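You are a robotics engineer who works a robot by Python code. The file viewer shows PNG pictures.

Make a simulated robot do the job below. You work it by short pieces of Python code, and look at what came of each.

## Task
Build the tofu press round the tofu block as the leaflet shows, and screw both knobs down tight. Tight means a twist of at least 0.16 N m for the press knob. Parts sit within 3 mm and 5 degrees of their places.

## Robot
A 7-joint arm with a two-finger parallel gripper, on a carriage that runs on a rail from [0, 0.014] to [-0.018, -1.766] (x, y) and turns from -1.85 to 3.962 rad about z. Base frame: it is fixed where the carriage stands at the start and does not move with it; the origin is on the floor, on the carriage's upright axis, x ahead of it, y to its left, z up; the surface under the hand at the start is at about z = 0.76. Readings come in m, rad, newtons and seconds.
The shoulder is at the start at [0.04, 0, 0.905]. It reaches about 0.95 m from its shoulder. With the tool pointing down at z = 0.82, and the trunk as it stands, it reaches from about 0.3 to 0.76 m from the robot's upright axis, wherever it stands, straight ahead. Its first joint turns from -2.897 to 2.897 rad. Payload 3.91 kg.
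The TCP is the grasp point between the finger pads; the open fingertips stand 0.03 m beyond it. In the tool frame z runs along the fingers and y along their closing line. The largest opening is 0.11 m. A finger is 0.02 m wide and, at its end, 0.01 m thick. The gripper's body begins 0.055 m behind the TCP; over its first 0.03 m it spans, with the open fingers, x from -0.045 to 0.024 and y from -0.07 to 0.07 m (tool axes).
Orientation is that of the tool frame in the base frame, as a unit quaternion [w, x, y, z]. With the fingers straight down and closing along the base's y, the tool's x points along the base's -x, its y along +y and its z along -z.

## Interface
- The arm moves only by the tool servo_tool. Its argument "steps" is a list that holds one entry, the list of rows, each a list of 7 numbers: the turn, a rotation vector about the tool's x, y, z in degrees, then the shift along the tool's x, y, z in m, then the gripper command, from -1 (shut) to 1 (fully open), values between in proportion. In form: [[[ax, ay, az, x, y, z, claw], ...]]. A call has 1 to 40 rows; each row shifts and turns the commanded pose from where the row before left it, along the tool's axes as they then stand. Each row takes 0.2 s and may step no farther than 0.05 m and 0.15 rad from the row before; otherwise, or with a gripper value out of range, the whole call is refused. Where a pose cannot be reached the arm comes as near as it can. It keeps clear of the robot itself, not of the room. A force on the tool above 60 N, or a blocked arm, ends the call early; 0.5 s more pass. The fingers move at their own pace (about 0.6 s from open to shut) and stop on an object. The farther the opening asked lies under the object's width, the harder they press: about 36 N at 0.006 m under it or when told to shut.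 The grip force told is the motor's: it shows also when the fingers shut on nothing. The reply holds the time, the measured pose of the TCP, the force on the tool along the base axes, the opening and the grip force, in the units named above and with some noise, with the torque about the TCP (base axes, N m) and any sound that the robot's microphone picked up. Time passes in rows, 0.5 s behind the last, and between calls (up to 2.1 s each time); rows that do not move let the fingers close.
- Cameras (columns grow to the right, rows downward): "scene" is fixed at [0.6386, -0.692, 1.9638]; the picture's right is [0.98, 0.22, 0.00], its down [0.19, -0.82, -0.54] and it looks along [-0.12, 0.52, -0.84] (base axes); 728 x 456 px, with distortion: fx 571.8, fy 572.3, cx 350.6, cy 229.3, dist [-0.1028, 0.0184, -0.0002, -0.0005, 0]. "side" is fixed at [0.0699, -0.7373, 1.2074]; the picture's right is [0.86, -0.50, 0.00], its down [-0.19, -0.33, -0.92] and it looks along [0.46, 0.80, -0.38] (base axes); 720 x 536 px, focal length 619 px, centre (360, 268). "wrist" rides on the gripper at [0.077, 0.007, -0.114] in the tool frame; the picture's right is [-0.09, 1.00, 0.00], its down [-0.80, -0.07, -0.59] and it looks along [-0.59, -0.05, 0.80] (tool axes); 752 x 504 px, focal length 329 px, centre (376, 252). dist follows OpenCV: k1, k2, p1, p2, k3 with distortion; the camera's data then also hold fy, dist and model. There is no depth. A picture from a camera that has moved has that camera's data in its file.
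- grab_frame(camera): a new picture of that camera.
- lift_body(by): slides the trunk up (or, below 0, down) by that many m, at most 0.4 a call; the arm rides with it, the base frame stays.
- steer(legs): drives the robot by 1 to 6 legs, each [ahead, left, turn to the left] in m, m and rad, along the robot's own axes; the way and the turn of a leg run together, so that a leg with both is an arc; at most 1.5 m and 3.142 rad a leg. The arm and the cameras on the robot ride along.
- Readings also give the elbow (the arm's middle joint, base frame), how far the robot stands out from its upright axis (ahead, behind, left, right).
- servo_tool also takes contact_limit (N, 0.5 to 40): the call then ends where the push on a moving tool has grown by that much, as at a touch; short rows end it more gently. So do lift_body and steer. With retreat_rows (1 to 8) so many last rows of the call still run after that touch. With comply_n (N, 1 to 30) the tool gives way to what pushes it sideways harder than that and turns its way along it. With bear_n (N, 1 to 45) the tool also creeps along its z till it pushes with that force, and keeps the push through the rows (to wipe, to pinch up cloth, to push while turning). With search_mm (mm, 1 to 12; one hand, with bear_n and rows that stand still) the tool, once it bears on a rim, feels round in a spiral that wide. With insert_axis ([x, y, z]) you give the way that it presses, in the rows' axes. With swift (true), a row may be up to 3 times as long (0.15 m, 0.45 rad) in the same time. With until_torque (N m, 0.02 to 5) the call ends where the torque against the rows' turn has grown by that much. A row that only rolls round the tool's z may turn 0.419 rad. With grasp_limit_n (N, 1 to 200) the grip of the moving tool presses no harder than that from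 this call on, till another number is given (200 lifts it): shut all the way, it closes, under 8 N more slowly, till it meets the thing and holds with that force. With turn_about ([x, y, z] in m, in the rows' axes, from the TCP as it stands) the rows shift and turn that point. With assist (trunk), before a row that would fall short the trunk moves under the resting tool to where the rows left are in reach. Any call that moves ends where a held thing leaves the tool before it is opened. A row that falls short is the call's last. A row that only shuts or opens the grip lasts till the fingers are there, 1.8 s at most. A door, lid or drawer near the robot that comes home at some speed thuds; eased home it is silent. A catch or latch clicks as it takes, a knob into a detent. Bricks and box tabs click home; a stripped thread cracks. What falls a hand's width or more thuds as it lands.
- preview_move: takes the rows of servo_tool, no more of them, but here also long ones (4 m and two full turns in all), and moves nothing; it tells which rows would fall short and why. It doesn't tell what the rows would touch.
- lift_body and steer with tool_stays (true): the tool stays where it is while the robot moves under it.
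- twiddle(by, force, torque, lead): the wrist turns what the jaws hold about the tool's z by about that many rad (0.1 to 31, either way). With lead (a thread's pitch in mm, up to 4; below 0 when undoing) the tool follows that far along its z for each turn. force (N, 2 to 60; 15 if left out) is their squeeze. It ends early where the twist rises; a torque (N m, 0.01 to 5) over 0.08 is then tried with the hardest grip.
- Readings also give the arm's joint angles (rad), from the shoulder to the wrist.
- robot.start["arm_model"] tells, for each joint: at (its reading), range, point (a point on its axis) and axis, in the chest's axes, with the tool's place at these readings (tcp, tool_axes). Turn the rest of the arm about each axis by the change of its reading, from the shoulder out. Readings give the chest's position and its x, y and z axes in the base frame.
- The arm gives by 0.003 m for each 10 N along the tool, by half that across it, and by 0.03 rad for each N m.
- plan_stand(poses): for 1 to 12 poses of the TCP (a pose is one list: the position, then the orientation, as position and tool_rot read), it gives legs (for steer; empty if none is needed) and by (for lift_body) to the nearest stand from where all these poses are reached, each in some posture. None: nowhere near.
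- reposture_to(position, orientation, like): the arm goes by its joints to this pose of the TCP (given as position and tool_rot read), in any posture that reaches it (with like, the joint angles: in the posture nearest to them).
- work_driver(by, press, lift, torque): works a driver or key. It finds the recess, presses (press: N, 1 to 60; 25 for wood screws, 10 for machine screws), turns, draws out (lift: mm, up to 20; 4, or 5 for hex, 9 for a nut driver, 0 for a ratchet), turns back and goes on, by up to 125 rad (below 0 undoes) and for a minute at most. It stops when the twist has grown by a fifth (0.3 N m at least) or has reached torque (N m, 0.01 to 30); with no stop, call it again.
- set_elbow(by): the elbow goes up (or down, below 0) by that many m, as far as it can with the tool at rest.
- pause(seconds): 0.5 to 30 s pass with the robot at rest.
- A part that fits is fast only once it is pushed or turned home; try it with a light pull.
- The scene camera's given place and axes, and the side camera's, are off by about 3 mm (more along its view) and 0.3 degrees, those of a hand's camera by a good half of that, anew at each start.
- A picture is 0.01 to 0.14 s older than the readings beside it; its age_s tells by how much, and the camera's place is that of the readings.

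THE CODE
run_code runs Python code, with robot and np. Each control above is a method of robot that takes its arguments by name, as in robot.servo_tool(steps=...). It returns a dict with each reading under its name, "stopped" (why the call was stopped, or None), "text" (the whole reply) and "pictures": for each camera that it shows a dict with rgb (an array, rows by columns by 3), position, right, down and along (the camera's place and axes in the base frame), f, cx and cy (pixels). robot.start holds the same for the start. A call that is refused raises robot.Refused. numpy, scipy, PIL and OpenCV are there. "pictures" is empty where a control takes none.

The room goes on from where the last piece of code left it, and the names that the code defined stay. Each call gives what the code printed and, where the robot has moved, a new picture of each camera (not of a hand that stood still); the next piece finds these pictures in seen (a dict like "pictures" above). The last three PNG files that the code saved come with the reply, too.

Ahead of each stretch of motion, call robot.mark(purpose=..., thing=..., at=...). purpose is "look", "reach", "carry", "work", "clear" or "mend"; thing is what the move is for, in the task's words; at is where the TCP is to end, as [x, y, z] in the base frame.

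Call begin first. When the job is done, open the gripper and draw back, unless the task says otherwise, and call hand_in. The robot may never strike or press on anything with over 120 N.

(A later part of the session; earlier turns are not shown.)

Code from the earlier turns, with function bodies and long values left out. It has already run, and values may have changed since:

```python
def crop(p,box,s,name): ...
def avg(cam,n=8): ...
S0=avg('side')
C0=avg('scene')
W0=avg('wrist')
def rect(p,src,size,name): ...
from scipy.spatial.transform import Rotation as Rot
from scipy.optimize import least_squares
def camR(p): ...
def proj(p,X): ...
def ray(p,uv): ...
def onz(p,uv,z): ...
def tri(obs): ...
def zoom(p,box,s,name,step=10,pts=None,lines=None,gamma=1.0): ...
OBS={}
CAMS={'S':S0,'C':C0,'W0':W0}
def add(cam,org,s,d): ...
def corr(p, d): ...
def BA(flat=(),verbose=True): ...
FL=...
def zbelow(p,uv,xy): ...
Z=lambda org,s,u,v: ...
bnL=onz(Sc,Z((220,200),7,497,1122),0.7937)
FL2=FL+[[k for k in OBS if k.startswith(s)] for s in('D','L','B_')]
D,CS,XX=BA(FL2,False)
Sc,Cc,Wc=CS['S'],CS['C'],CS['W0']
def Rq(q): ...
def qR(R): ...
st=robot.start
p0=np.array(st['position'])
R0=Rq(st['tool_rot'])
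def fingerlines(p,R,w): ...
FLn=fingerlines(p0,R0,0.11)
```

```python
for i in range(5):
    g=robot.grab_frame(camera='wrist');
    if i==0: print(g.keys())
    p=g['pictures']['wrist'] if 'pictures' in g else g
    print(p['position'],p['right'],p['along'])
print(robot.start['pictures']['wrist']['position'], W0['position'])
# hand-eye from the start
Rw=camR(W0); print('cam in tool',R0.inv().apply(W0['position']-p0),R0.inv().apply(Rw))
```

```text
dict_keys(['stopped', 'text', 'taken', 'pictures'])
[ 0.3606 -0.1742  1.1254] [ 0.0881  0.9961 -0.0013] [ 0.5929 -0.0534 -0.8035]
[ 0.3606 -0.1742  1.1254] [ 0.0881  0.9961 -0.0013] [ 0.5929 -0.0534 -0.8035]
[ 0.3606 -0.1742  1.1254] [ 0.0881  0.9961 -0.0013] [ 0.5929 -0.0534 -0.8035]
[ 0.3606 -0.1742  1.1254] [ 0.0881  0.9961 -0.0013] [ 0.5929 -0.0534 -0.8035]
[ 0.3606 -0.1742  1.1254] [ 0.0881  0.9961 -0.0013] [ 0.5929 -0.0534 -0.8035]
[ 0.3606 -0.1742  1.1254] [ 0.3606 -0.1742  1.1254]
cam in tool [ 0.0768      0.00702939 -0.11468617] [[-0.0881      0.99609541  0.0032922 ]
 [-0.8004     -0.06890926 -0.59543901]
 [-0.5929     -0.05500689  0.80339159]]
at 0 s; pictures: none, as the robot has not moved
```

```python
def orth(R): u,_,vt=np.linalg.svd(R); return u@vt
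MLOG=[]
def logm(r,p):
    R=Rq(r['tool_rot']); MLOG.append((R.inv().apply(p['position']-np.array(r['position'])),(R.inv()*Rot.from_matrix(orth(camR(p)).T))))
logm(robot.start,W0)
MLOG.append((np.array([0.0768,0.0068,-0.1143]),MLOG[0][1]))
def mount():
    return np.mean([m[0] for m in MLOG],0),Rot.concatenate([m[1] for m in MLOG]).mean()
def toolpose(p):
    t,Rm=mount(); R=Rot.from_matrix(orth(camR(p)).T)*Rm.inv(); return p['position']-R.apply(t),R
TOOL=[] # (cam, wristkey, sx, sy, width, uv)
for sx,sy,u,v in((1,-1,303,153),(-1,-1,346,283),(1,1,1253,74),(-1,1,1235,208)):
    TOOL.append(('W0','W0',sx,sy,0.11,Z((180,160),4,u,v)))
def BA(flat=(),verbose=True,extra=None):
    names=[k for k in OBS if len(OBS[k])>=2]
    X0=np.array([tri([(CAMS[c],uv) for c,uv in OBS[k]])[0] for k in names])
    TP={k:toolpose(p) for k,p in CAMS.items() if k[0]=='W'}
    idx={k:i for i,k in enumerate(names)}
    by={}
    for k in names:
        for c,uv in OBS[k]: by.setdefault(c,[[],[]]); by[c][0].append(idx[k]); by[c][1].append(uv)
    def un(x):
        D={'S':x[:6],'C':x[6:12],'W':x[12:18]}
        return D,{c:corr(p,D[c[0]]) for c,p in CAMS.items()},x[20:].reshape(-1,3)
    def f(x):
        D,cs,X=un(x);r=[]
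        for c,(ii,uv) in by.items(): r+=list(((proj(cs[c],X[ii])-np.array(uv))/0.4).ravel())
        for c,wk,sx,sy,w,uv in TOOL:
            p,R=TP[wk]; r+=list((proj(cs[c],p+R.apply([sx*(0.0095+x[18]),sy*w/2,0.03+x[19]]))[0]-uv)/0.4)
        r+=[x[18]/0.0007,x[19]/0.0006]
        for c,s in(('S',1),('C',1),('W',0.55)):
            r+=list(D[c][:3]/(s*np.array([.002,.002,.004])))+list(D[c][3:]/(s*np.radians(.2)))
        for grp in flat:
            z=np.array([X[idx[k],2] for k in grp if k in idx]); r+=list((z-z.mean())/0.0002)
        return np.array(r)
    r=least_squares(f,np.r_[np.zeros(20),X0.ravel()],loss='soft_l1',x_scale=0.001,max_nfev=40)
    D,cs,X=un(r.x)
    for c in D: print(c,(D[c][:3]*1000).round(1),np.degrees(D[c][3:]).round(2))
    print('pad',(r.x[18:20]*1000).round(2))
    if verbose:
        for i,k in enumerate(names):
            if verbose is True or any(k.startswith(s) for s in verbose): print(k,X[i].round(4),[(c,(proj(cs[c],X[i])[0]-uv).round(1).tolist()) for c,uv in OBS[k]])
    return D,cs,dict(zip(names,X))
D,CS,XX=BA(FL2,['G_','p','r_','g_'])
def down(yaw,tilt=0):
    # yaw 0: closing along base y, camera on the robot's side; tilt>0: fingertips lean away from the camera side
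    return Rot.from_euler('z',yaw,degrees=True)*Rot.from_euler('y',180-tilt,degrees=True)
print(down(0).as_matrix().round(2),down(0,20).apply([0,0,1]))
```

```text
S [-0.7 -0.3  1. ] [ 0.05 -0.16 -0.01]
C [-1.   0.4 -1.4] [ 0.33  0.09 -0.18]
W [ 0.9 -1.6  5. ] [-0.04 -0.13 -0.12]
pad [-0.64 -0.28]
r_fL [0.3926 0.0816 0.7909] [('S', [-0.8, 0.1]), ('W0', [-0.0, 0.1])]
r_fR [0.454  0.0804 0.7909] [('S', [0.2, 0.0]), ('W0', [-0.1, -0.2]), ('C', [0.5, -0.3])]
pn_t [ 0.4213 -0.0707  0.9188] [('S', [-0.1, 0.1]), ('W0', [-0.0, 0.0])]
pn_b [ 0.4218 -0.0697  0.7909] [('S', [0.1, 0.2]), ('W0', [0.0, -0.1]), ('C', [0.6, -0.1])]
pf_t [0.424  0.1402 0.9188] [('S', [-0.2, -0.2]), ('C', [0.2, 0.4])]
pf_b [0.4238 0.14   0.7909] [('S', [-0.1, 0.3]), ('C', [0.4, 0.0])]
g_nLo [ 0.3751 -0.0348  0.8077] [('S', [-0.0, -0.2]), ('W0', [-0.0, -0.0])]
g_nLe [ 0.3846 -0.0447  0.8078] [('S', [-0.1, -0.1]), ('W0', [-0.0, 0.0])]
g_nLi [ 0.3944 -0.0353  0.8078] [('S', [-0.1, 0.2]), ('W0', [0.0, 0.1])]
g_nRi [ 0.4489 -0.036   0.8077] [('S', [0.2, -0.1]), ('W0', [0.0, -0.1]), ('C', [-0.1, -0.0])]
g_nRe [ 0.4579 -0.0454  0.8078] [('S', [-0.4, 0.0]), ('W0', [0.0, 0.2]), ('C', [-0.1, 0.2])]
g_nRo [ 0.4675 -0.0364  0.8078] [('S', [-0.1, 0.2]), ('W0', [0.0, 0.2]), ('C', [-0.2, -0.1])]
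g_fLe [0.3871 0.1118 0.8078] [('S', [0.5, 0.0]), ('W0', [0.1, -0.1])]
g_fLi [0.3961 0.1021 0.8078] [('S', [0.0, 0.2]), ('W0', [0.1, 0.0]), ('C', [0.1, 0.5])]
g_fRi [0.4506 0.1015 0.8078] [('S', [-0.0, 0.1]), ('W0', [-0.0, 0.1]), ('C', [-0.2, -0.2])]
g_fRe [0.4602 0.1112 0.8078] [('S', [0.2, -0.0]), ('W0', [0.0, -0.0]), ('C', [-0.1, -0.1])]
g_fRo [0.4697 0.1011 0.8078] [('S', [-0.0, 0.2]), ('W0', [-0.0, 0.1]), ('C', [-0.2, -0.3])]
G_fL [ 0.3315 -0.228   0.7728] [('S', [-0.1, -0.2]), ('C', [-0.1, 0.3])]
G_fR [ 0.3888 -0.2277  0.7728] [('S', [0.0, 0.2]), ('W0', [-0.0, 0.1]), ('C', [-0.2, -0.7])]
G_nR [ 0.388  -0.3172  0.7729] [('S', [0.2, 0.0]), ('W0', [0.2, -0.1]), ('C', [-0.6, 0.1])]
G_nL [ 0.3311 -0.3166  0.7728] [('S', [-0.1, -0.1]), ('C', [0.1, 0.3])]
[[-1.  0.  0.]
 [ 0.  1.  0.]
 [-0.  0. -1.]] [ 0.34202014  0.         -0.93969262]
at 0 s; pictures: none, as the robot has not moved
```

```python
from scipy.spatial.transform import Slerp
ST={'p':toolpose(W0)[0],'R':toolpose(W0)[1],'w':0.11}
def gcmd(w): return float(np.clip(w/0.055-1,-1,1))
def plan(wps,v=0.22,acc=0.5,blend=0.04,start=None,wr=0.68):
    # wps: list of (p,R,w); None keeps the last. returns poses per 0.2 s row
    P=[np.array((start or ST)['p'],float)];Rs=[(start or ST)['R']];Wd=[(start or ST)['w']]
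    for p,R,w in wps:
        P.append(P[-1] if p is None else np.array(p,float));Rs.append(Rs[-1] if R is None else R);Wd.append(Wd[-1] if w is None else w)
    L=[max(np.linalg.norm(P[i+1]-P[i]),(Rs[i].inv()*Rs[i+1]).magnitude()*v/wr,1e-4) for i in range(len(P)-1)]
    S=np.r_[0,np.cumsum(L)];P=np.array(P);sl=Slerp(S,Rot.concatenate(Rs))
    lin=lambda s:np.array([np.interp(s,S,P[:,k]) for k in range(3)])
    def pos(s):
        for i in range(1,len(S)-1):
            b=min(blend,L[i-1]/2,L[i]/2)
            if abs(s-S[i])<b:
                t=(s-S[i]+b)/(2*b); return (1-t)**2*lin(S[i]-b)+2*t*(1-t)*P[i]+t*t*lin(S[i]+b)
        return lin(s)
    tot=S[-1];vm=min(v,np.sqrt(tot*acc));ta=vm/acc;T=tot/vm+ta;n=max(1,int(np.ceil(T/0.2)))
    out=[]
    for k in range(1,n+1):
        t=T*k/n
        s=0.5*acc*t*t if t<ta else (tot-0.5*acc*(T-t)**2 if t>T-ta else 0.5*acc*ta*ta+vm*(t-ta))
        s=min(max(s,0),tot); out.append((pos(s),sl(s),float(np.interp(s,S,Wd))))
    return out
def rows_of(poses,start=None):
    p,R=(start or ST)['p'],(start or ST)['R'];rows=[]
    for q,Q,w in poses:
        rows.append([*map(float,np.degrees((R.inv()*Q).as_rotvec())),*map(float,R.inv().apply(q-p)),gcmd(w)]);p,R=q,Q
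    return rows
def yawtilt(R):
    e=(R*down(0).inv()).as_euler('zyx',degrees=True); return e.round(2)
def wpic(r=None):
    if r is not None and 'wrist' in r.get('pictures',{}): return r['pictures']['wrist']
    return robot.grab_frame(camera='wrist')['pictures']['wrist']
LAST={}
def report(r,tgt=None):
    p=wpic(r);logm(r,p);tp,tR=toolpose(p);LAST.update(r=r,p=tp,R=tR)
    s=f"t={r['clock']} stop={r['stopped']} p={tp.round(4)} ypr={yawtilt(tR)} F={r['contact_force']} T={r['ft_torque']} w={r['gripper_width']} g={r['grasp_force']}"
    if tgt is not None: s+=f" err={((tp-tgt[0])*1000).round(1)} rerr={np.degrees((tR*tgt[1].inv()).as_rotvec()).round(2)}"
    print(s)
    known=('clock','position','tool_rot','contact_force','ft_torque','gripper_width','grasp_force','elbow','trunk','robot x','stands','chest')
    print('   ',' | '.join(l for l in r['text'].split('\n') if not l.startswith(known)))
def run(poses,**kw):
    rows=rows_of(poses)
    r=robot.servo_tool(steps=[rows],**kw)
    report(r,poses[-1])
    ST.update(p=poses[-1][0],R=poses[-1][1],w=poses[-1][2])
    if r['stopped'] or any(k in kw for k in('bear_n','comply_n')): ST.update(p=LAST['p'],R=LAST['R'])
    return r
def go(wps,v=0.22,acc=0.5,blend=0.04,hold=0,check=True,**kw):
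    poses=plan(wps,v,acc,blend); poses+= [poses[-1]]*hold
    if check:
        t=robot.preview_move(steps=[rows_of(poses)])['text']
        if 'every row is in reach' not in t: print('NOT MOVED',t); return None
    return run(poses,**kw)
gc=np.mean([XX[k] for k in('G_fL','G_fR','G_nR','G_nL')],0);print(gc)
robot.mark(purpose='reach',thing='green drain grid',at=[float(gc[0]),float(gc[1]),0.797])
r=go([([gc[0],gc[1],0.89],down(-0.4),0.11),([gc[0],gc[1],0.835],None,None)])
W1=avg('wrist',4);S1=avg('side',4)
zoom(corr(W1,D['W']),(180,0,580,280),4,'a.png',pts=list(XX.values()))
```

```text
[ 0.35982143 -0.27238264  0.77283765]
t=2.0 stop=None p=[ 0.3578 -0.2732  0.8341] ypr=[-0.4   0.02 -0.02] F=[-0.6, 0.3, -0.3] T=[0.02, 0.02, -0.01] w=0.1102 g=0.1 err=[-2.1 -0.9 -0.9] rerr=[-0.02  0.02  0.  ]
    joint angles: [0.859, 0.264, 0.171, 2.084, -0.065, 0.798, -0.642] | joints allow a turn about the tool's z of: [4.712, -3.316]
at 2 s; pictures: scene, wrist, side, a.png
```

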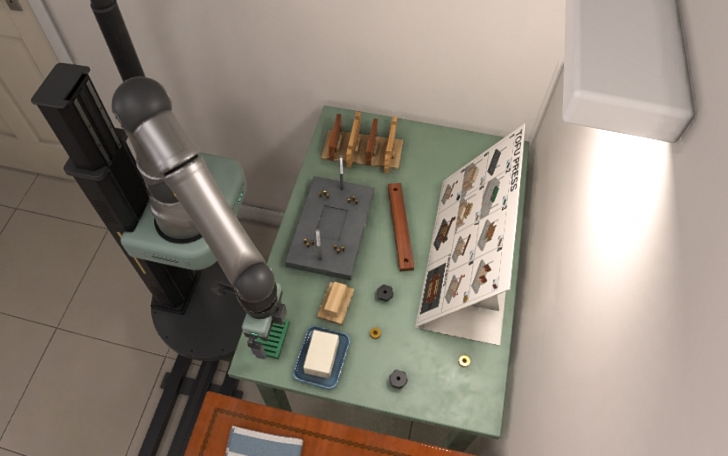

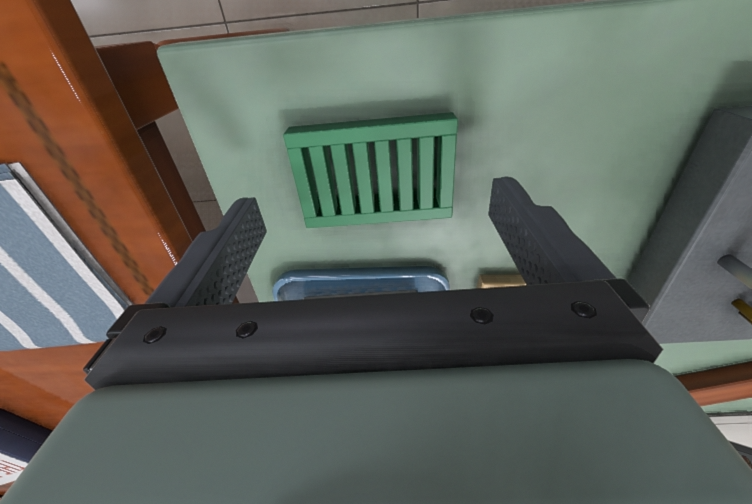

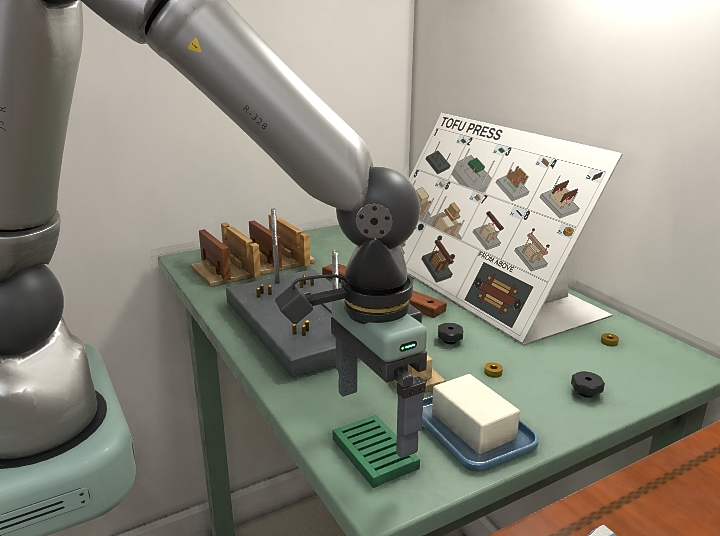

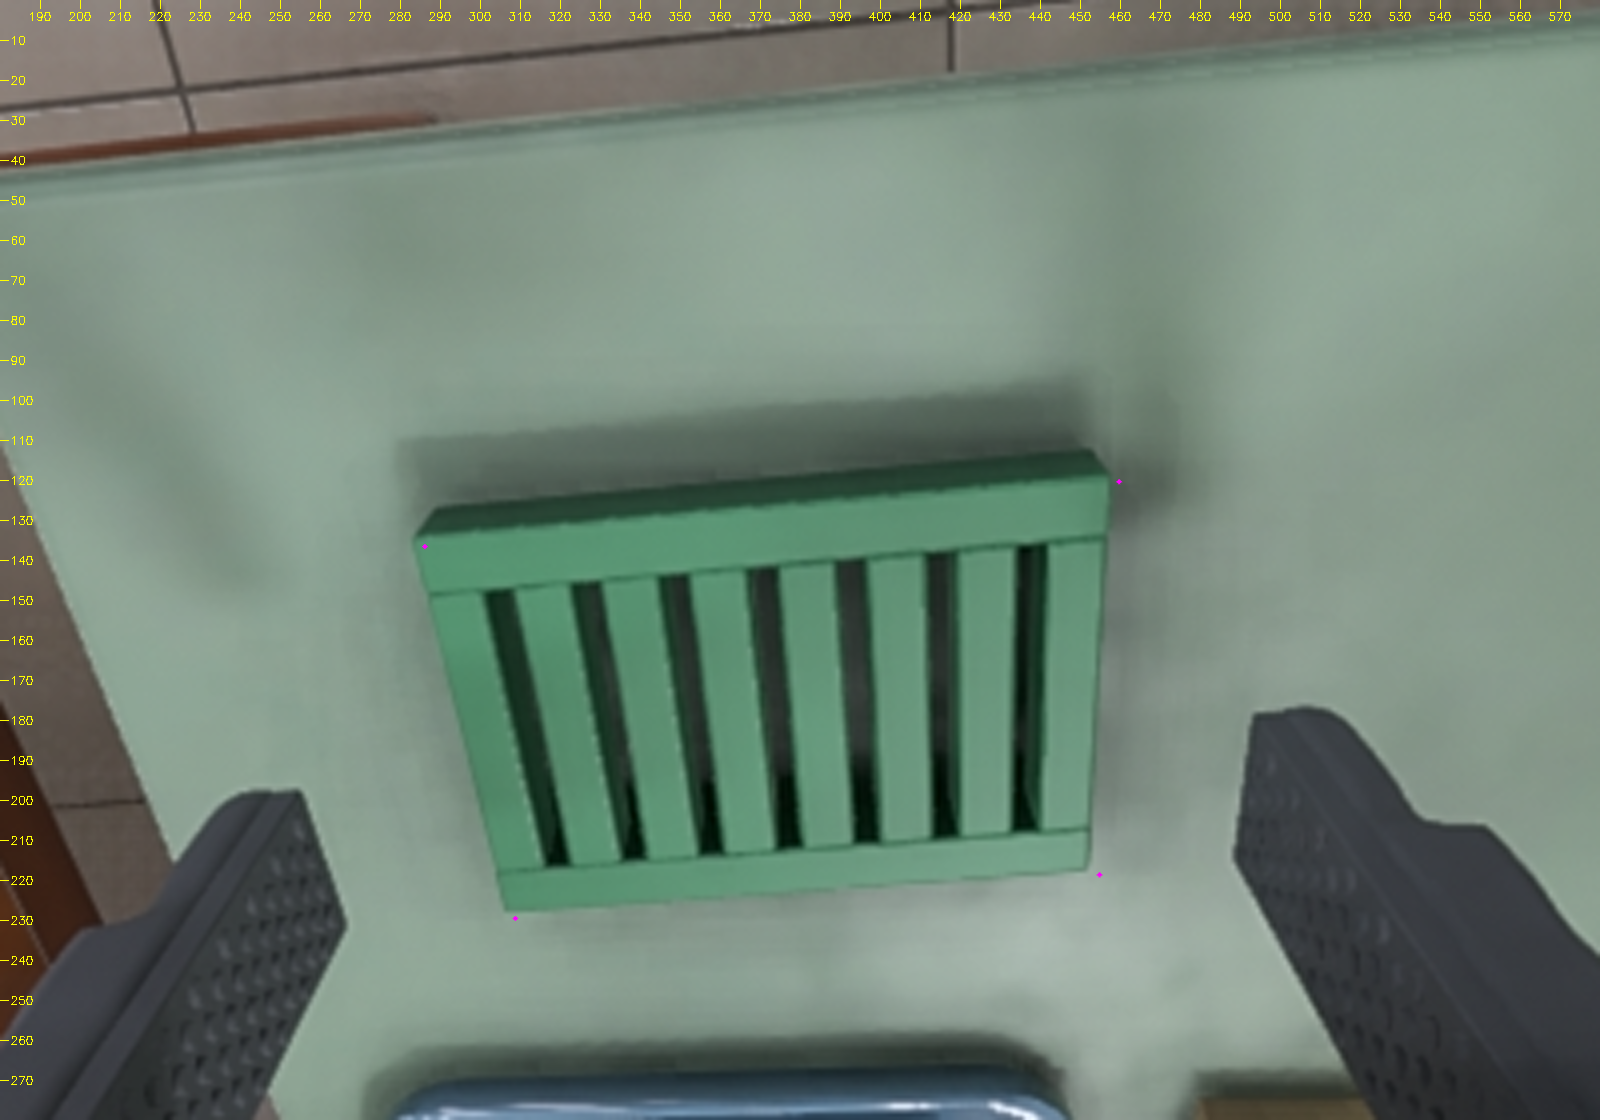

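```python
print(r['text']);print(toolpose(W1)[0],W1['position'],r['pictures']['wrist']['position'],[m[0].round(4) for m in MLOG])
CAMS['W1']=W1
add('W1',(180,0),4,dict(G_nL=(414,537),G_fL=(1110,474),G_fR=(1088,868),G_nR=(506,912)))
D,CS,XX=BA(FL2,['G_','p'])
tp,tR=toolpose(W1)
zoom(corr(S1,D['S']),(320,330,440,495),7,'a.png',lines=fingerlines(tp,tR,0.11),gamma=0.7)
print(zbelow(CS['W1'],Z((180,0),4,436,508),XX['G_nL']),zbelow(CS['W1'],Z((180,0),4,1091,449),XX['G_fL']))
```

```text
clock: 2.0
position: [0.3577, -0.2723, 0.8327]
tool_rot: [0.0, 0.004, 1.0, -0.002]
contact_force: [-0.6, 0.3, -0.3]
ft_torque: [0.02, 0.02, -0.01]
gripper_width: 0.1102
grasp_force: 0.1
joint angles: [0.859, 0.264, 0.171, 2.084, -0.065, 0.798, -0.642]
elbow: [0.1345, -0.0988, 1.2616]
joints allow a turn about the tool's z of: [4.712, -3.316]
trunk travel left (down, up): [-0.35, 0.24]
robot x, y, heading: [0.0009, -0.0009, 0.003]
stands out: [0.418, 0.209, 0.243, 1.977]
chest position: [-0.0, 0.0008, 0.9053]
chest axes: [[1.0, 0.0, 0.0], [0.0, 1.0, 0.0], [0.0, 0.0, 1.0]]
Traceback (most recent call last):
  File "code12", line 2, in <module>
    print(r['text']);print(toolpose(W1)[0],W1['position'],r['pictures']['wrist']['position'],[m[0].round(4) for m in MLOG])
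                                                          ~~~~~~~~~~~~~^^^^^^^^^
KeyError: 'wrist'
at 2 s; pictures: none, as the robot has not moved
```

```python
print(toolpose(W1)[0],W1['position'],seen['wrist']['position'],[m[0].round(4) for m in MLOG])
CAMS['W1']=W1
add('W1',(180,0),4,dict(G_nL=(414,537),G_fL=(1110,474),G_fR=(1088,868),G_nR=(506,912)))
D,CS,XX=BA(FL2,['G_','p'])
tp,tR=toolpose(W1)
zoom(corr(S1,D['S']),(320,330,440,495),7,'a.png',lines=fingerlines(tp,tR,0.11),gamma=0.7)
print(zbelow(CS['W1'],Z((180,0),4,436,508),XX['G_nL']),zbelow(CS['W1'],Z((180,0),4,1091,449),XX['G_fL']))
```

```text
[ 0.35775796 -0.27324835  0.83413647] [ 0.2811 -0.2665  0.9494] [ 0.2811 -0.2665  0.9494] [array([ 0.0768,  0.007 , -0.1147]), array([ 0.0768,  0.0068, -0.1143]), array([ 0.0766,  0.0047, -0.1167])]
S [-0.5  0.7 -3.3] [ 0.13 -0.14  0.01]
C [-0.5  0.1 -7.4] [ 0.37  0.08 -0.15]
W [ 1.6 -2.   5.5] [-0.09 -0.03 -0.03]
pad [-0.63 -0.3 ]
pn_t [ 0.4216 -0.0696  0.9163] [('S', [-0.1, 0.1]), ('W0', [-0.0, 0.0])]
pn_b [ 0.422  -0.0689  0.7874] [('S', [0.1, 0.2]), ('W0', [-0.0, -0.1]), ('C', [0.7, -0.1])]
pf_t [0.424  0.1422 0.9163] [('S', [-0.2, -0.2]), ('C', [0.2, 0.4])]
pf_b [0.4238 0.142  0.7874] [('S', [-0.1, 0.3]), ('C', [0.3, 0.0])]
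G_fL [ 0.331  -0.2284  0.7697] [('S', [-0.1, -0.4]), ('C', [-0.1, 0.2]), ('W1', [-0.1, 0.0])]
G_fR [ 0.3887 -0.2286  0.7697] [('S', [0.1, 0.2]), ('W0', [-0.4, 0.1]), ('C', [-0.3, -0.7]), ('W1', [0.2, -0.0])]
G_nR [ 0.388  -0.3187  0.7698] [('S', [0.4, 0.0]), ('W0', [-0.0, 0.0]), ('C', [-0.6, 0.1]), ('W1', [0.2, -0.1])]
G_nL [ 0.3304 -0.3181  0.7698] [('S', [-0.2, 0.1]), ('C', [-0.1, 0.4]), ('W1', [0.1, 0.1])]
(np.float64(0.7565), array([0., 0.])) (np.float64(0.757), array([ 0., -0.]))
at 2 s; pictures: a.png
```

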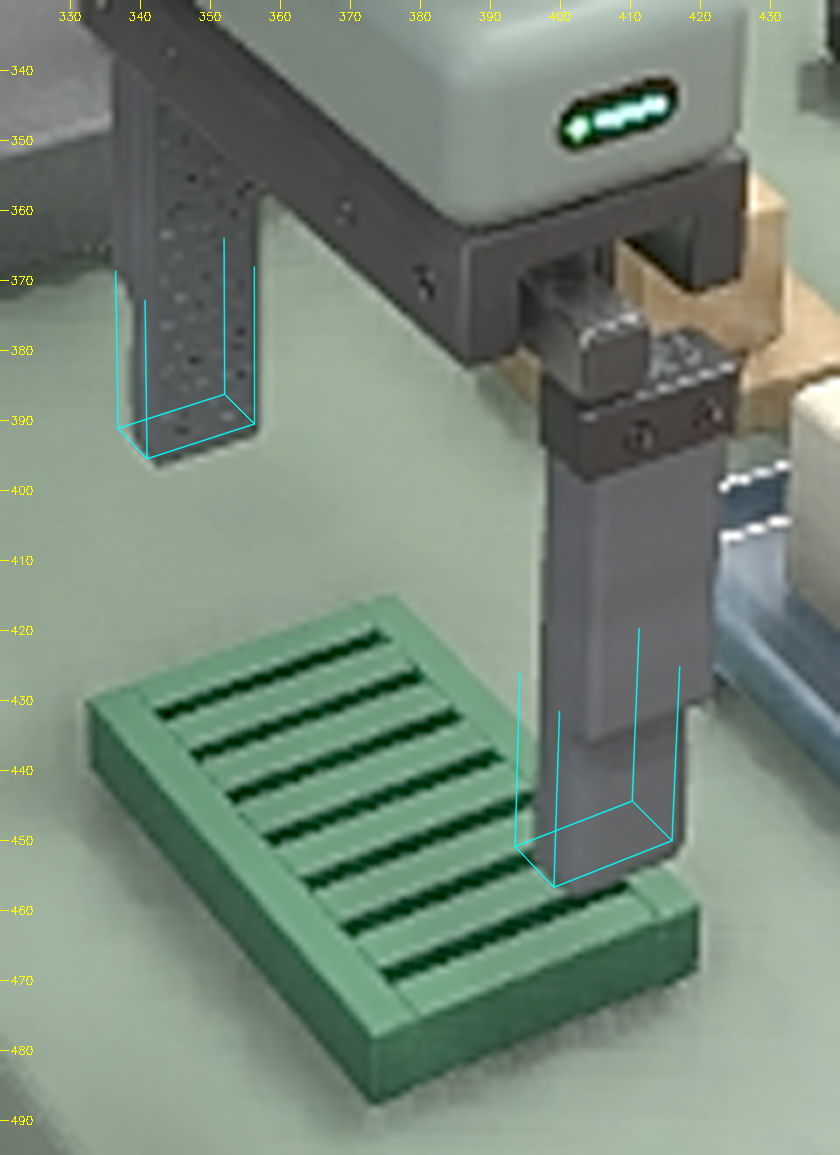

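```python
MOUNT=(np.array([0.077,0.007,-0.1143]),down(0).inv()*Rot.from_matrix(orth(camR(W0)).T))
def mount(): return MOUNT
CAMS['S1']=S1
TOOL+= [('S1','W1',1,1,0.11,Z((320,330),7,155,468)),('S1','W1',-1,1,0.11,Z((320,330),7,260,433)),('S','W0',-1,1,0.11,Z((290,50),5,427,824))]
D,CS,XX=BA(FL2,['G_','p'])
for c,wk,sx,sy,w,uv in TOOL:
    p,R=toolpose(CAMS[wk]); print(c,(proj(CS[c],p+R.apply([sx*0.009,sy*w/2,0.03]))[0]-uv).round(1))
print(toolpose(W1)[0],yawtilt(toolpose(W1)[1]))
```

```text
S [-0.8 -0.8 -2.3] [ 0.14 -0.14  0.01]
C [-0.6  0.  -3.8] [ 0.37  0.14 -0.15]
W [ 0.9 -0.9  4.8] [-0.27 -0.03 -0.  ]
pad [-0.38 -0.11]
pn_t [ 0.4209 -0.0708  0.9183] [('S', [0.1, 0.0]), ('W0', [0.0, -0.0])]
pn_b [ 0.421  -0.0701  0.79  ] [('S', [0.1, 0.2]), ('W0', [-0.0, -0.1]), ('C', [0.7, -0.1])]
pf_t [0.4229 0.14   0.9183] [('S', [-0.2, -0.2]), ('C', [0.2, 0.3])]
pf_b [0.4227 0.1398 0.79  ] [('S', [-0.1, 0.3]), ('C', [0.4, -0.0])]
G_fL [ 0.3304 -0.2294  0.7723] [('S', [0.1, -0.1]), ('C', [-0.2, 0.4]), ('W1', [0.0, -0.0])]
G_fR [ 0.3877 -0.2295  0.7723] [('S', [0.2, 0.4]), ('W0', [-0.8, -0.1]), ('C', [-0.4, -0.5]), ('W1', [0.5, 0.2])]
G_nR [ 0.387  -0.3188  0.7723] [('S', [0.3, 0.1]), ('W0', [-0.1, -0.2]), ('C', [-0.7, 0.2]), ('W1', [0.4, 0.1])]
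G_nL [ 0.3298 -0.3183  0.7724] [('S', [-0.1, 0.2]), ('C', [-0.1, 0.5]), ('W1', [0.1, 0.0])]
W0 [ 0.3 -0.4]
W0 [ 0.3 -0.7]
W0 [-0.4  0.2]
W0 [-0.4  1.3]
S1 [ 0.5 -0.5]
S1 [-0.7 -0. ]
S [-0.8 -2.1]
[ 0.35798638 -0.27404206  0.835058  ] [-0.37  0.03 -0.02]
at 2 s; pictures: none, as the robot has not moved
```

```python
def sync():
    tp,tR=toolpose(wpic()); ST.update(p=tp,R=tR)
def report(r,tgt=None):
    p=wpic(r);tp,tR=toolpose(p);LAST.update(r=r,p=tp,R=tR)
    s=f"t={r['clock']} stop={r['stopped']} p={tp.round(4)} rd={((np.array(r['position'])-tp)*1000).round(1)} ypr={yawtilt(tR)} F={r['contact_force']} T={r['ft_torque']} w={r['gripper_width']} g={r['grasp_force']}"
    if tgt is not None: s+=f" err={((tp-tgt[0])*1000).round(1)} rerr={np.degrees((tR*tgt[1].inv()).as_rotvec()).round(2)}"
    print(s)
    known=('clock','position','tool_rot','contact_force','ft_torque','gripper_width','grasp_force','elbow','trunk','robot x','stands','chest')
    print('   ',' | '.join(l for l in r['text'].split('\n') if not l.startswith(known)))
def run(poses,**kw):
    r=robot.servo_tool(steps=[rows_of(poses)],**kw)
    report(r,poses[-1]); ST.update(p=LAST['p'],R=LAST['R'],w=poses[-1][2]); return r
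def grip(w,n=1,**kw): return run([(ST['p'],ST['R'],w)]*n,**kw)
sync()
r=go([([0.3587,-0.2740,0.7955],down(-0.4),0.104)],v=0.08,acc=0.25)
r=grip(0.08,grasp_limit_n=20)
W2=avg('wrist',4);S2=avg('side',4)
zoom(corr(W2,D['W']),(200,100,560,300),4,'a.png',gamma=0.8)
zoom(corr(S2,D['S']),(320,380,440,500),8,'b.png',lines=fingerlines(ST['p'],ST['R'],0.0895),gamma=0.7)
```

```text
t=3.6 stop=None p=[ 0.3599 -0.2736  0.7952] rd=[-1.1  0.2 -0.2] ypr=[-0.4   0.04 -0.08] F=[0.1, 0.3, 0.0] T=[0.01, 0.01, 0.0] w=0.1038 g=0.1 err=[ 1.2  0.4 -0.3] rerr=[-0.08  0.04  0.  ]
    joint angles: [0.845, 0.337, 0.159, 2.112, -0.084, 0.696, -0.623] | joints allow a turn about the tool's z of: [4.712, -3.316]
t=4.7 stop=None p=[ 0.3599 -0.2737  0.7954] rd=[-1.1  0.3 -0.3] ypr=[-0.4   0.03 -0.09] F=[0.4, -0.2, -0.2] T=[-0.03, 0.01, -0.01] w=0.0893 g=17.4 err=[ 0.  -0.1  0.2] rerr=[-0.01 -0.01 -0.01]
    mean force: [0.11, -0.06, 0.25] | joint angles: [0.845, 0.337, 0.159, 2.112, -0.084, 0.696, -0.623] | joints allow a turn about the tool's z of: [4.712, -3.316]
at 5 s; pictures: scene, wrist, side, a.png, b.png
```

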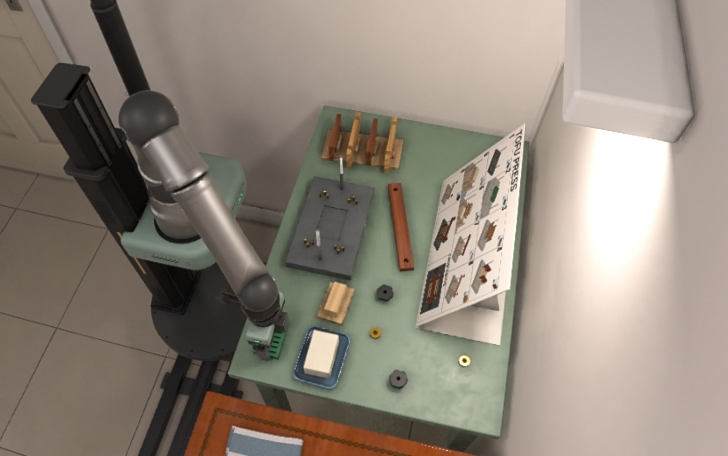

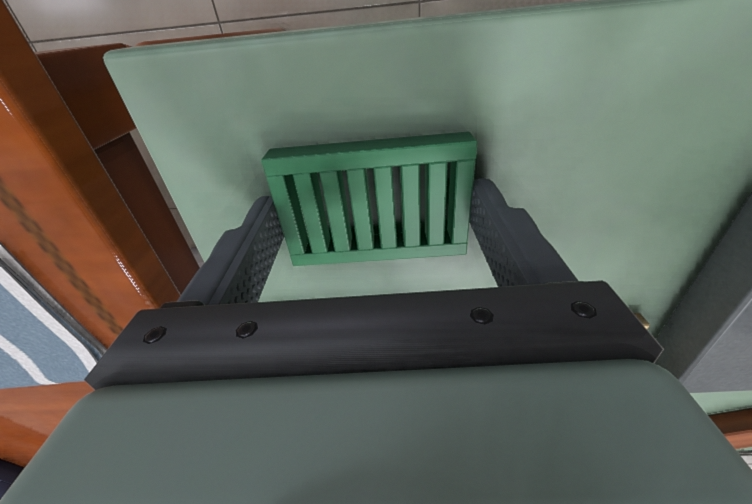

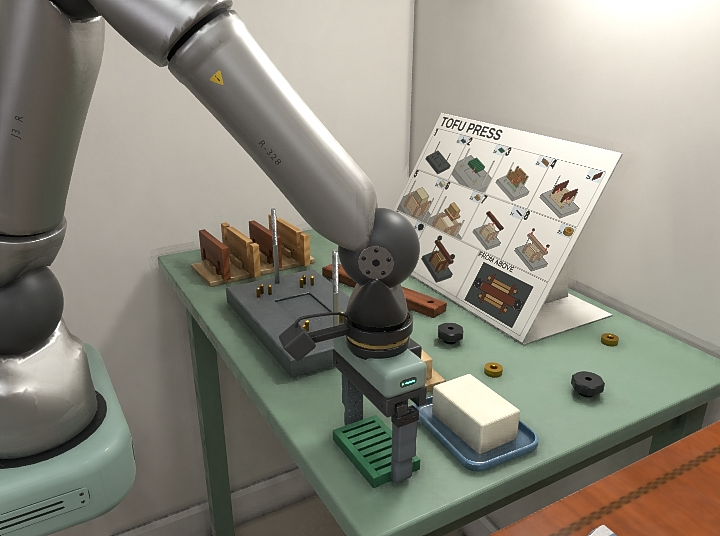

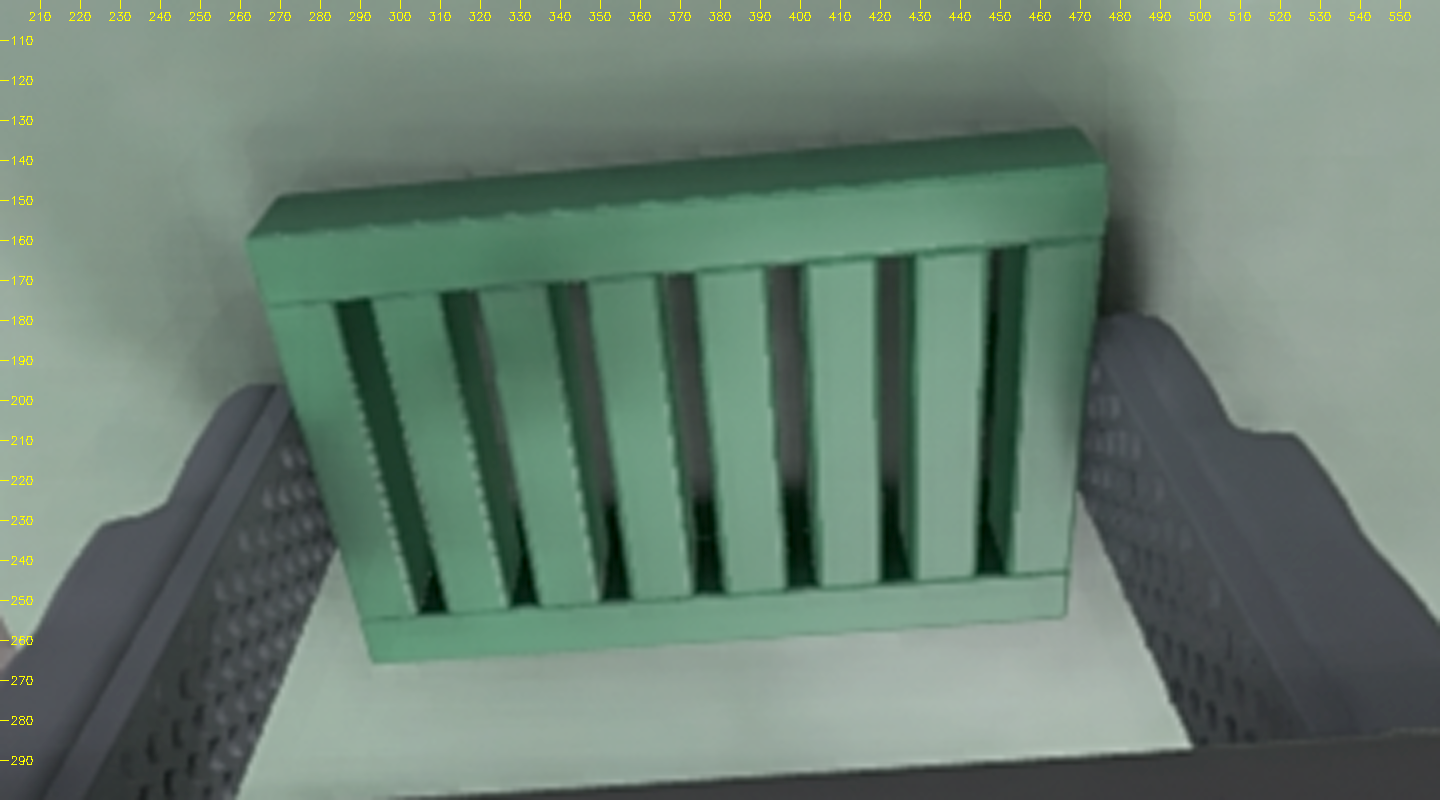

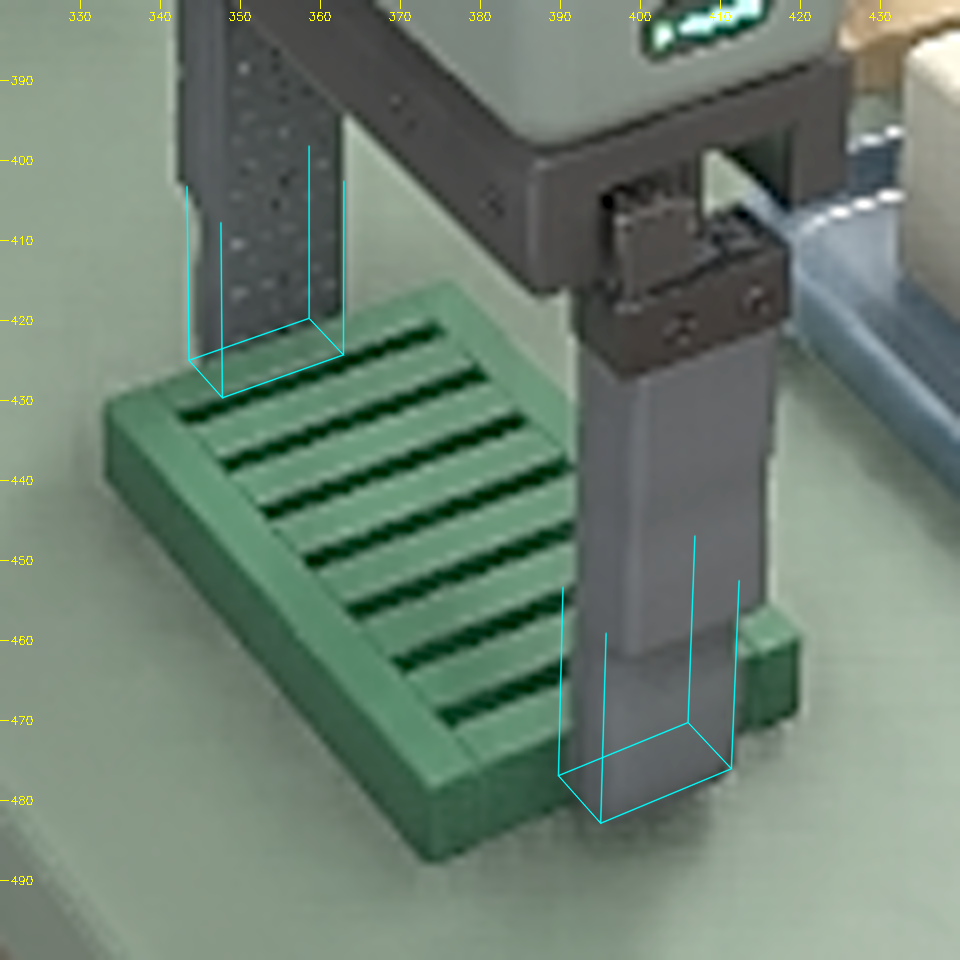

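```python
def toolcam(p,Dw=None):
    # wrist picture expressed in the tool frame
    t,Rm=MOUNT; q=dict(p); q['position']=t.copy(); q['right'],q['down'],q['along']=Rm.as_matrix().T
    return corr(q,D['W'] if Dw is None else Dw)
def fitpose(p,model,uvs,x0,free=(0,1,2,3,4,5),extra=None):
    x0=np.array(x0,float);free=list(free)
    def f(y):
        x=x0.copy();x[free]=y
        return (proj(p,Rot.from_rotvec(x[3:]).apply(model)+x[:3])-np.array(uvs)).ravel()
    r=least_squares(f,x0[free]);x=x0.copy();x[free]=r.x
    print('fit',(x[:3]*1000).round(1),np.degrees(x[3:]).round(2),'res',r.fun.round(1));return x
T2=toolcam(W2)
uv=[Z((200,100),4,*a) for a in((247,238),(1107,161),(1065,617),(372,663),(279,197),(1078,126))]
for L_,W_ in((0.0895,0.0573),(0.090,0.058)):
    m=np.array([[W_/2,-L_/2,0],[W_/2,L_/2,0],[-W_/2,L_/2,0],[-W_/2,-L_/2,0],[W_/2,-L_/2,.012],[W_/2,L_/2,.012]])
    fitpose(T2,m,uv,[0,0,0.023,0,0,0]); fitpose(T2,m,uv,[0,0,0.023,0,0,0],free=(0,1,2,5))
    fitpose(toolcam(W2,np.zeros(6)),m,uv,[0,0,0.023,0,0,0],free=(0,1,2,5))
print(np.mean([XX[k] for k in XX if k.startswith('g_') and k[-1] in 'ie'],0),[ (k,XX[k].round(4)) for k in XX if k[:2] in('r_','b_')])
```

```text
fit [ 0.2 -0.1 24.6] [-0.09 -0.81  0.  ] res [-0.  -0.6 -0.3  0.   0.2 -0.3  0.4  0.  -0.4  0.4  0.3  0.5]
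fit [ 0.2 -0.1 24.6] [0.   0.   0.04] res [-0.2 -0.2  0.   0.4  0.  -0.8  0.5 -0.4 -0.7  0.3  0.5  0.4]
fit [ 1.8 -0.9 19.9] [0.   0.   0.04] res [-0.3 -0.1  0.1  0.6 -0.  -0.9  0.6 -0.5 -0.8  0.3  0.6  0.4]
fit [-0.4 -0.2 25.5] [-0.02 -0.45  0.03] res [-0.  -0.6 -0.2  0.  -0.  -0.1  0.6  0.2 -0.5  0.2  0.3  0.3]
fit [-0.4 -0.1 25.5] [0.   0.   0.04] res [-0.1 -0.4 -0.1  0.3 -0.2 -0.4  0.7 -0.  -0.7  0.2  0.4  0.3]
fit [ 1.2 -1.  20.8] [0.   0.   0.04] res [-0.2 -0.3 -0.   0.4 -0.2 -0.5  0.8 -0.2 -0.8  0.2  0.5  0.3]
[0.42157217 0.03287618 0.80692589] [('b_nR', array([ 0.4993, -0.0961,  0.7899])), ('b_fR', array([0.502 , 0.1621, 0.79  ])), ('r_fL', array([0.3915, 0.0815, 0.79  ])), ('r_fR', array([0.453 , 0.0801, 0.79  ]))]
at 5 s; pictures: none, as the robot has not moved
```

```python
robot.mark(purpose='carry',thing='green drain grid',at=[0.4217,0.034,0.822])
r=go([([0.360,-0.262,0.93],None,None),([0.385,-0.16,0.985],None,None),([0.4217,0.034,0.985],down(-0.55),None),([0.4217,0.034,0.865],None,None)],blend=0.05)
W3=avg('wrist',4);S3=avg('side',4)
zoom(corr(W3,D['W']),(140,20,600,310),3.3,'a.png',gamma=0.8,pts=list(XX.values()))
```

```text
t=7.8 stop=stopped in row 14: the held thing left the tool; the commanded pose is now the measured one p=[0.4228 0.0224 0.9703] rd=[ 0.6  0.3 -1.4] ypr=[-0.46  0.33 -0.16] F=[-0.4, 0.3, -0.3] T=[-0.01, 0.04, 0.02] w=0.0804 g=0.0 err=[  1.1 -11.6 105.3] rerr=[-0.16  0.33  0.09]
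    joint angles: [0.436, 0.002, 0.497, 1.983, -0.005, 1.161, 0.072] | joints allow a turn about the tool's z of: [2.793, -2.967] | heard: thud | stopped in row 14: the held thing left the tool; the commanded pose is now the measured one
at 8 s; pictures: scene, wrist, side, a.png
```

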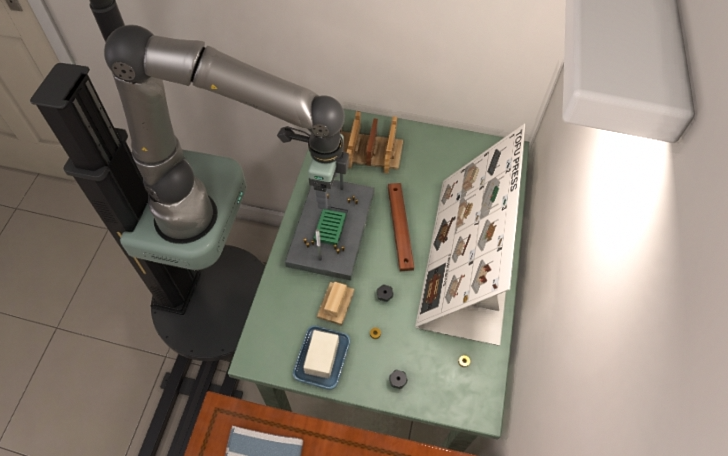

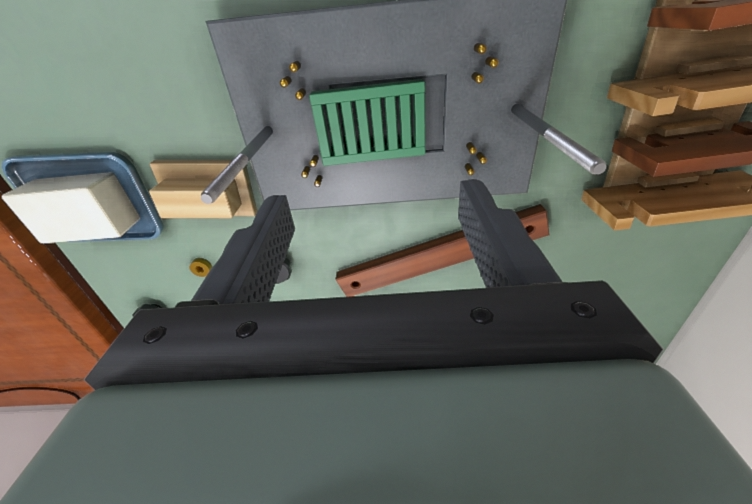

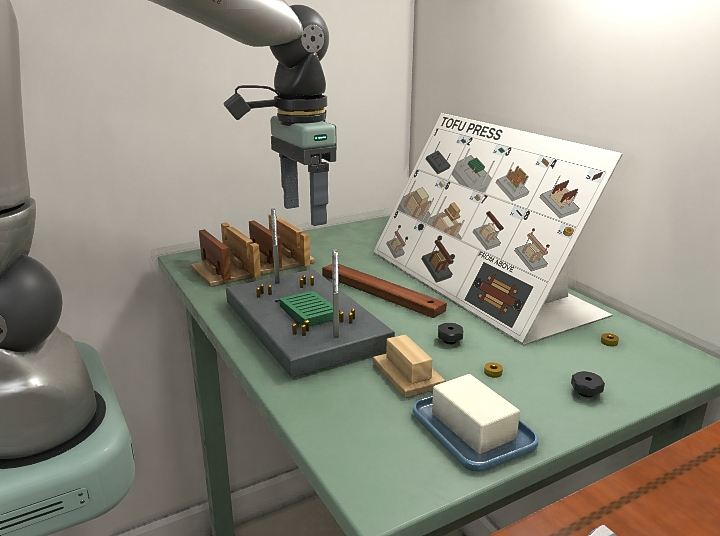

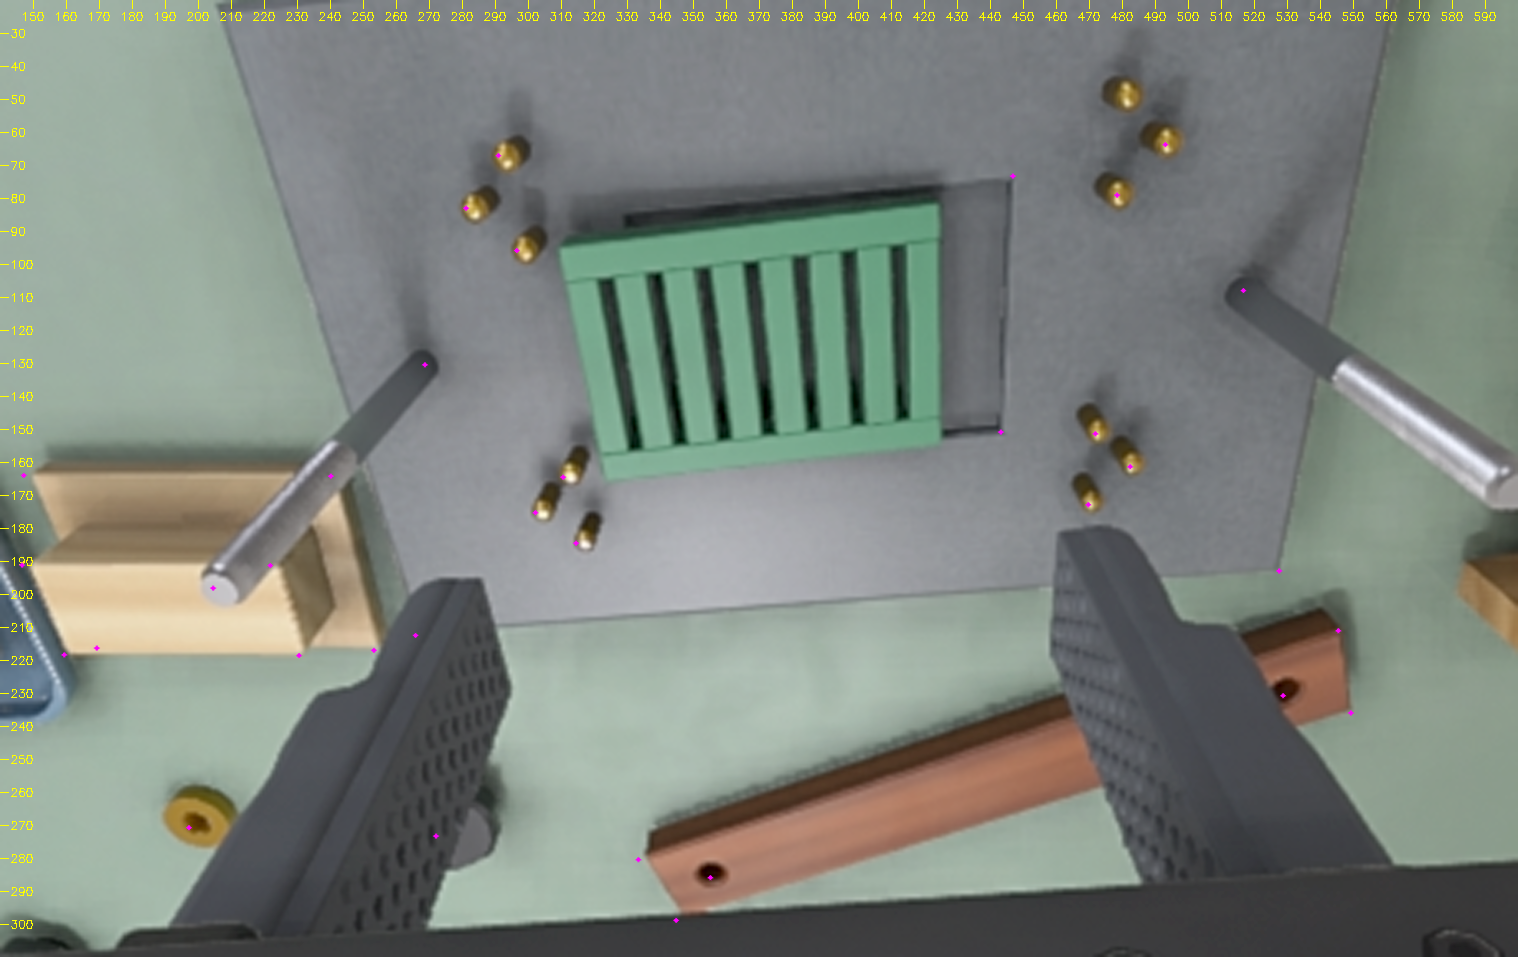

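```python
W3=avg('wrist',8);C3=avg('scene',8)
zoom(W3,(195,10,365,215),7,'a.png',gamma=0.9)
zoom(W3,(400,10,620,215),7,'b.png',gamma=0.9)
zoom(S3,(250,270,370,345),12,'c.png',gamma=0.7)
```

```text
at 8 s; pictures: a.png, b.png, c.png
```

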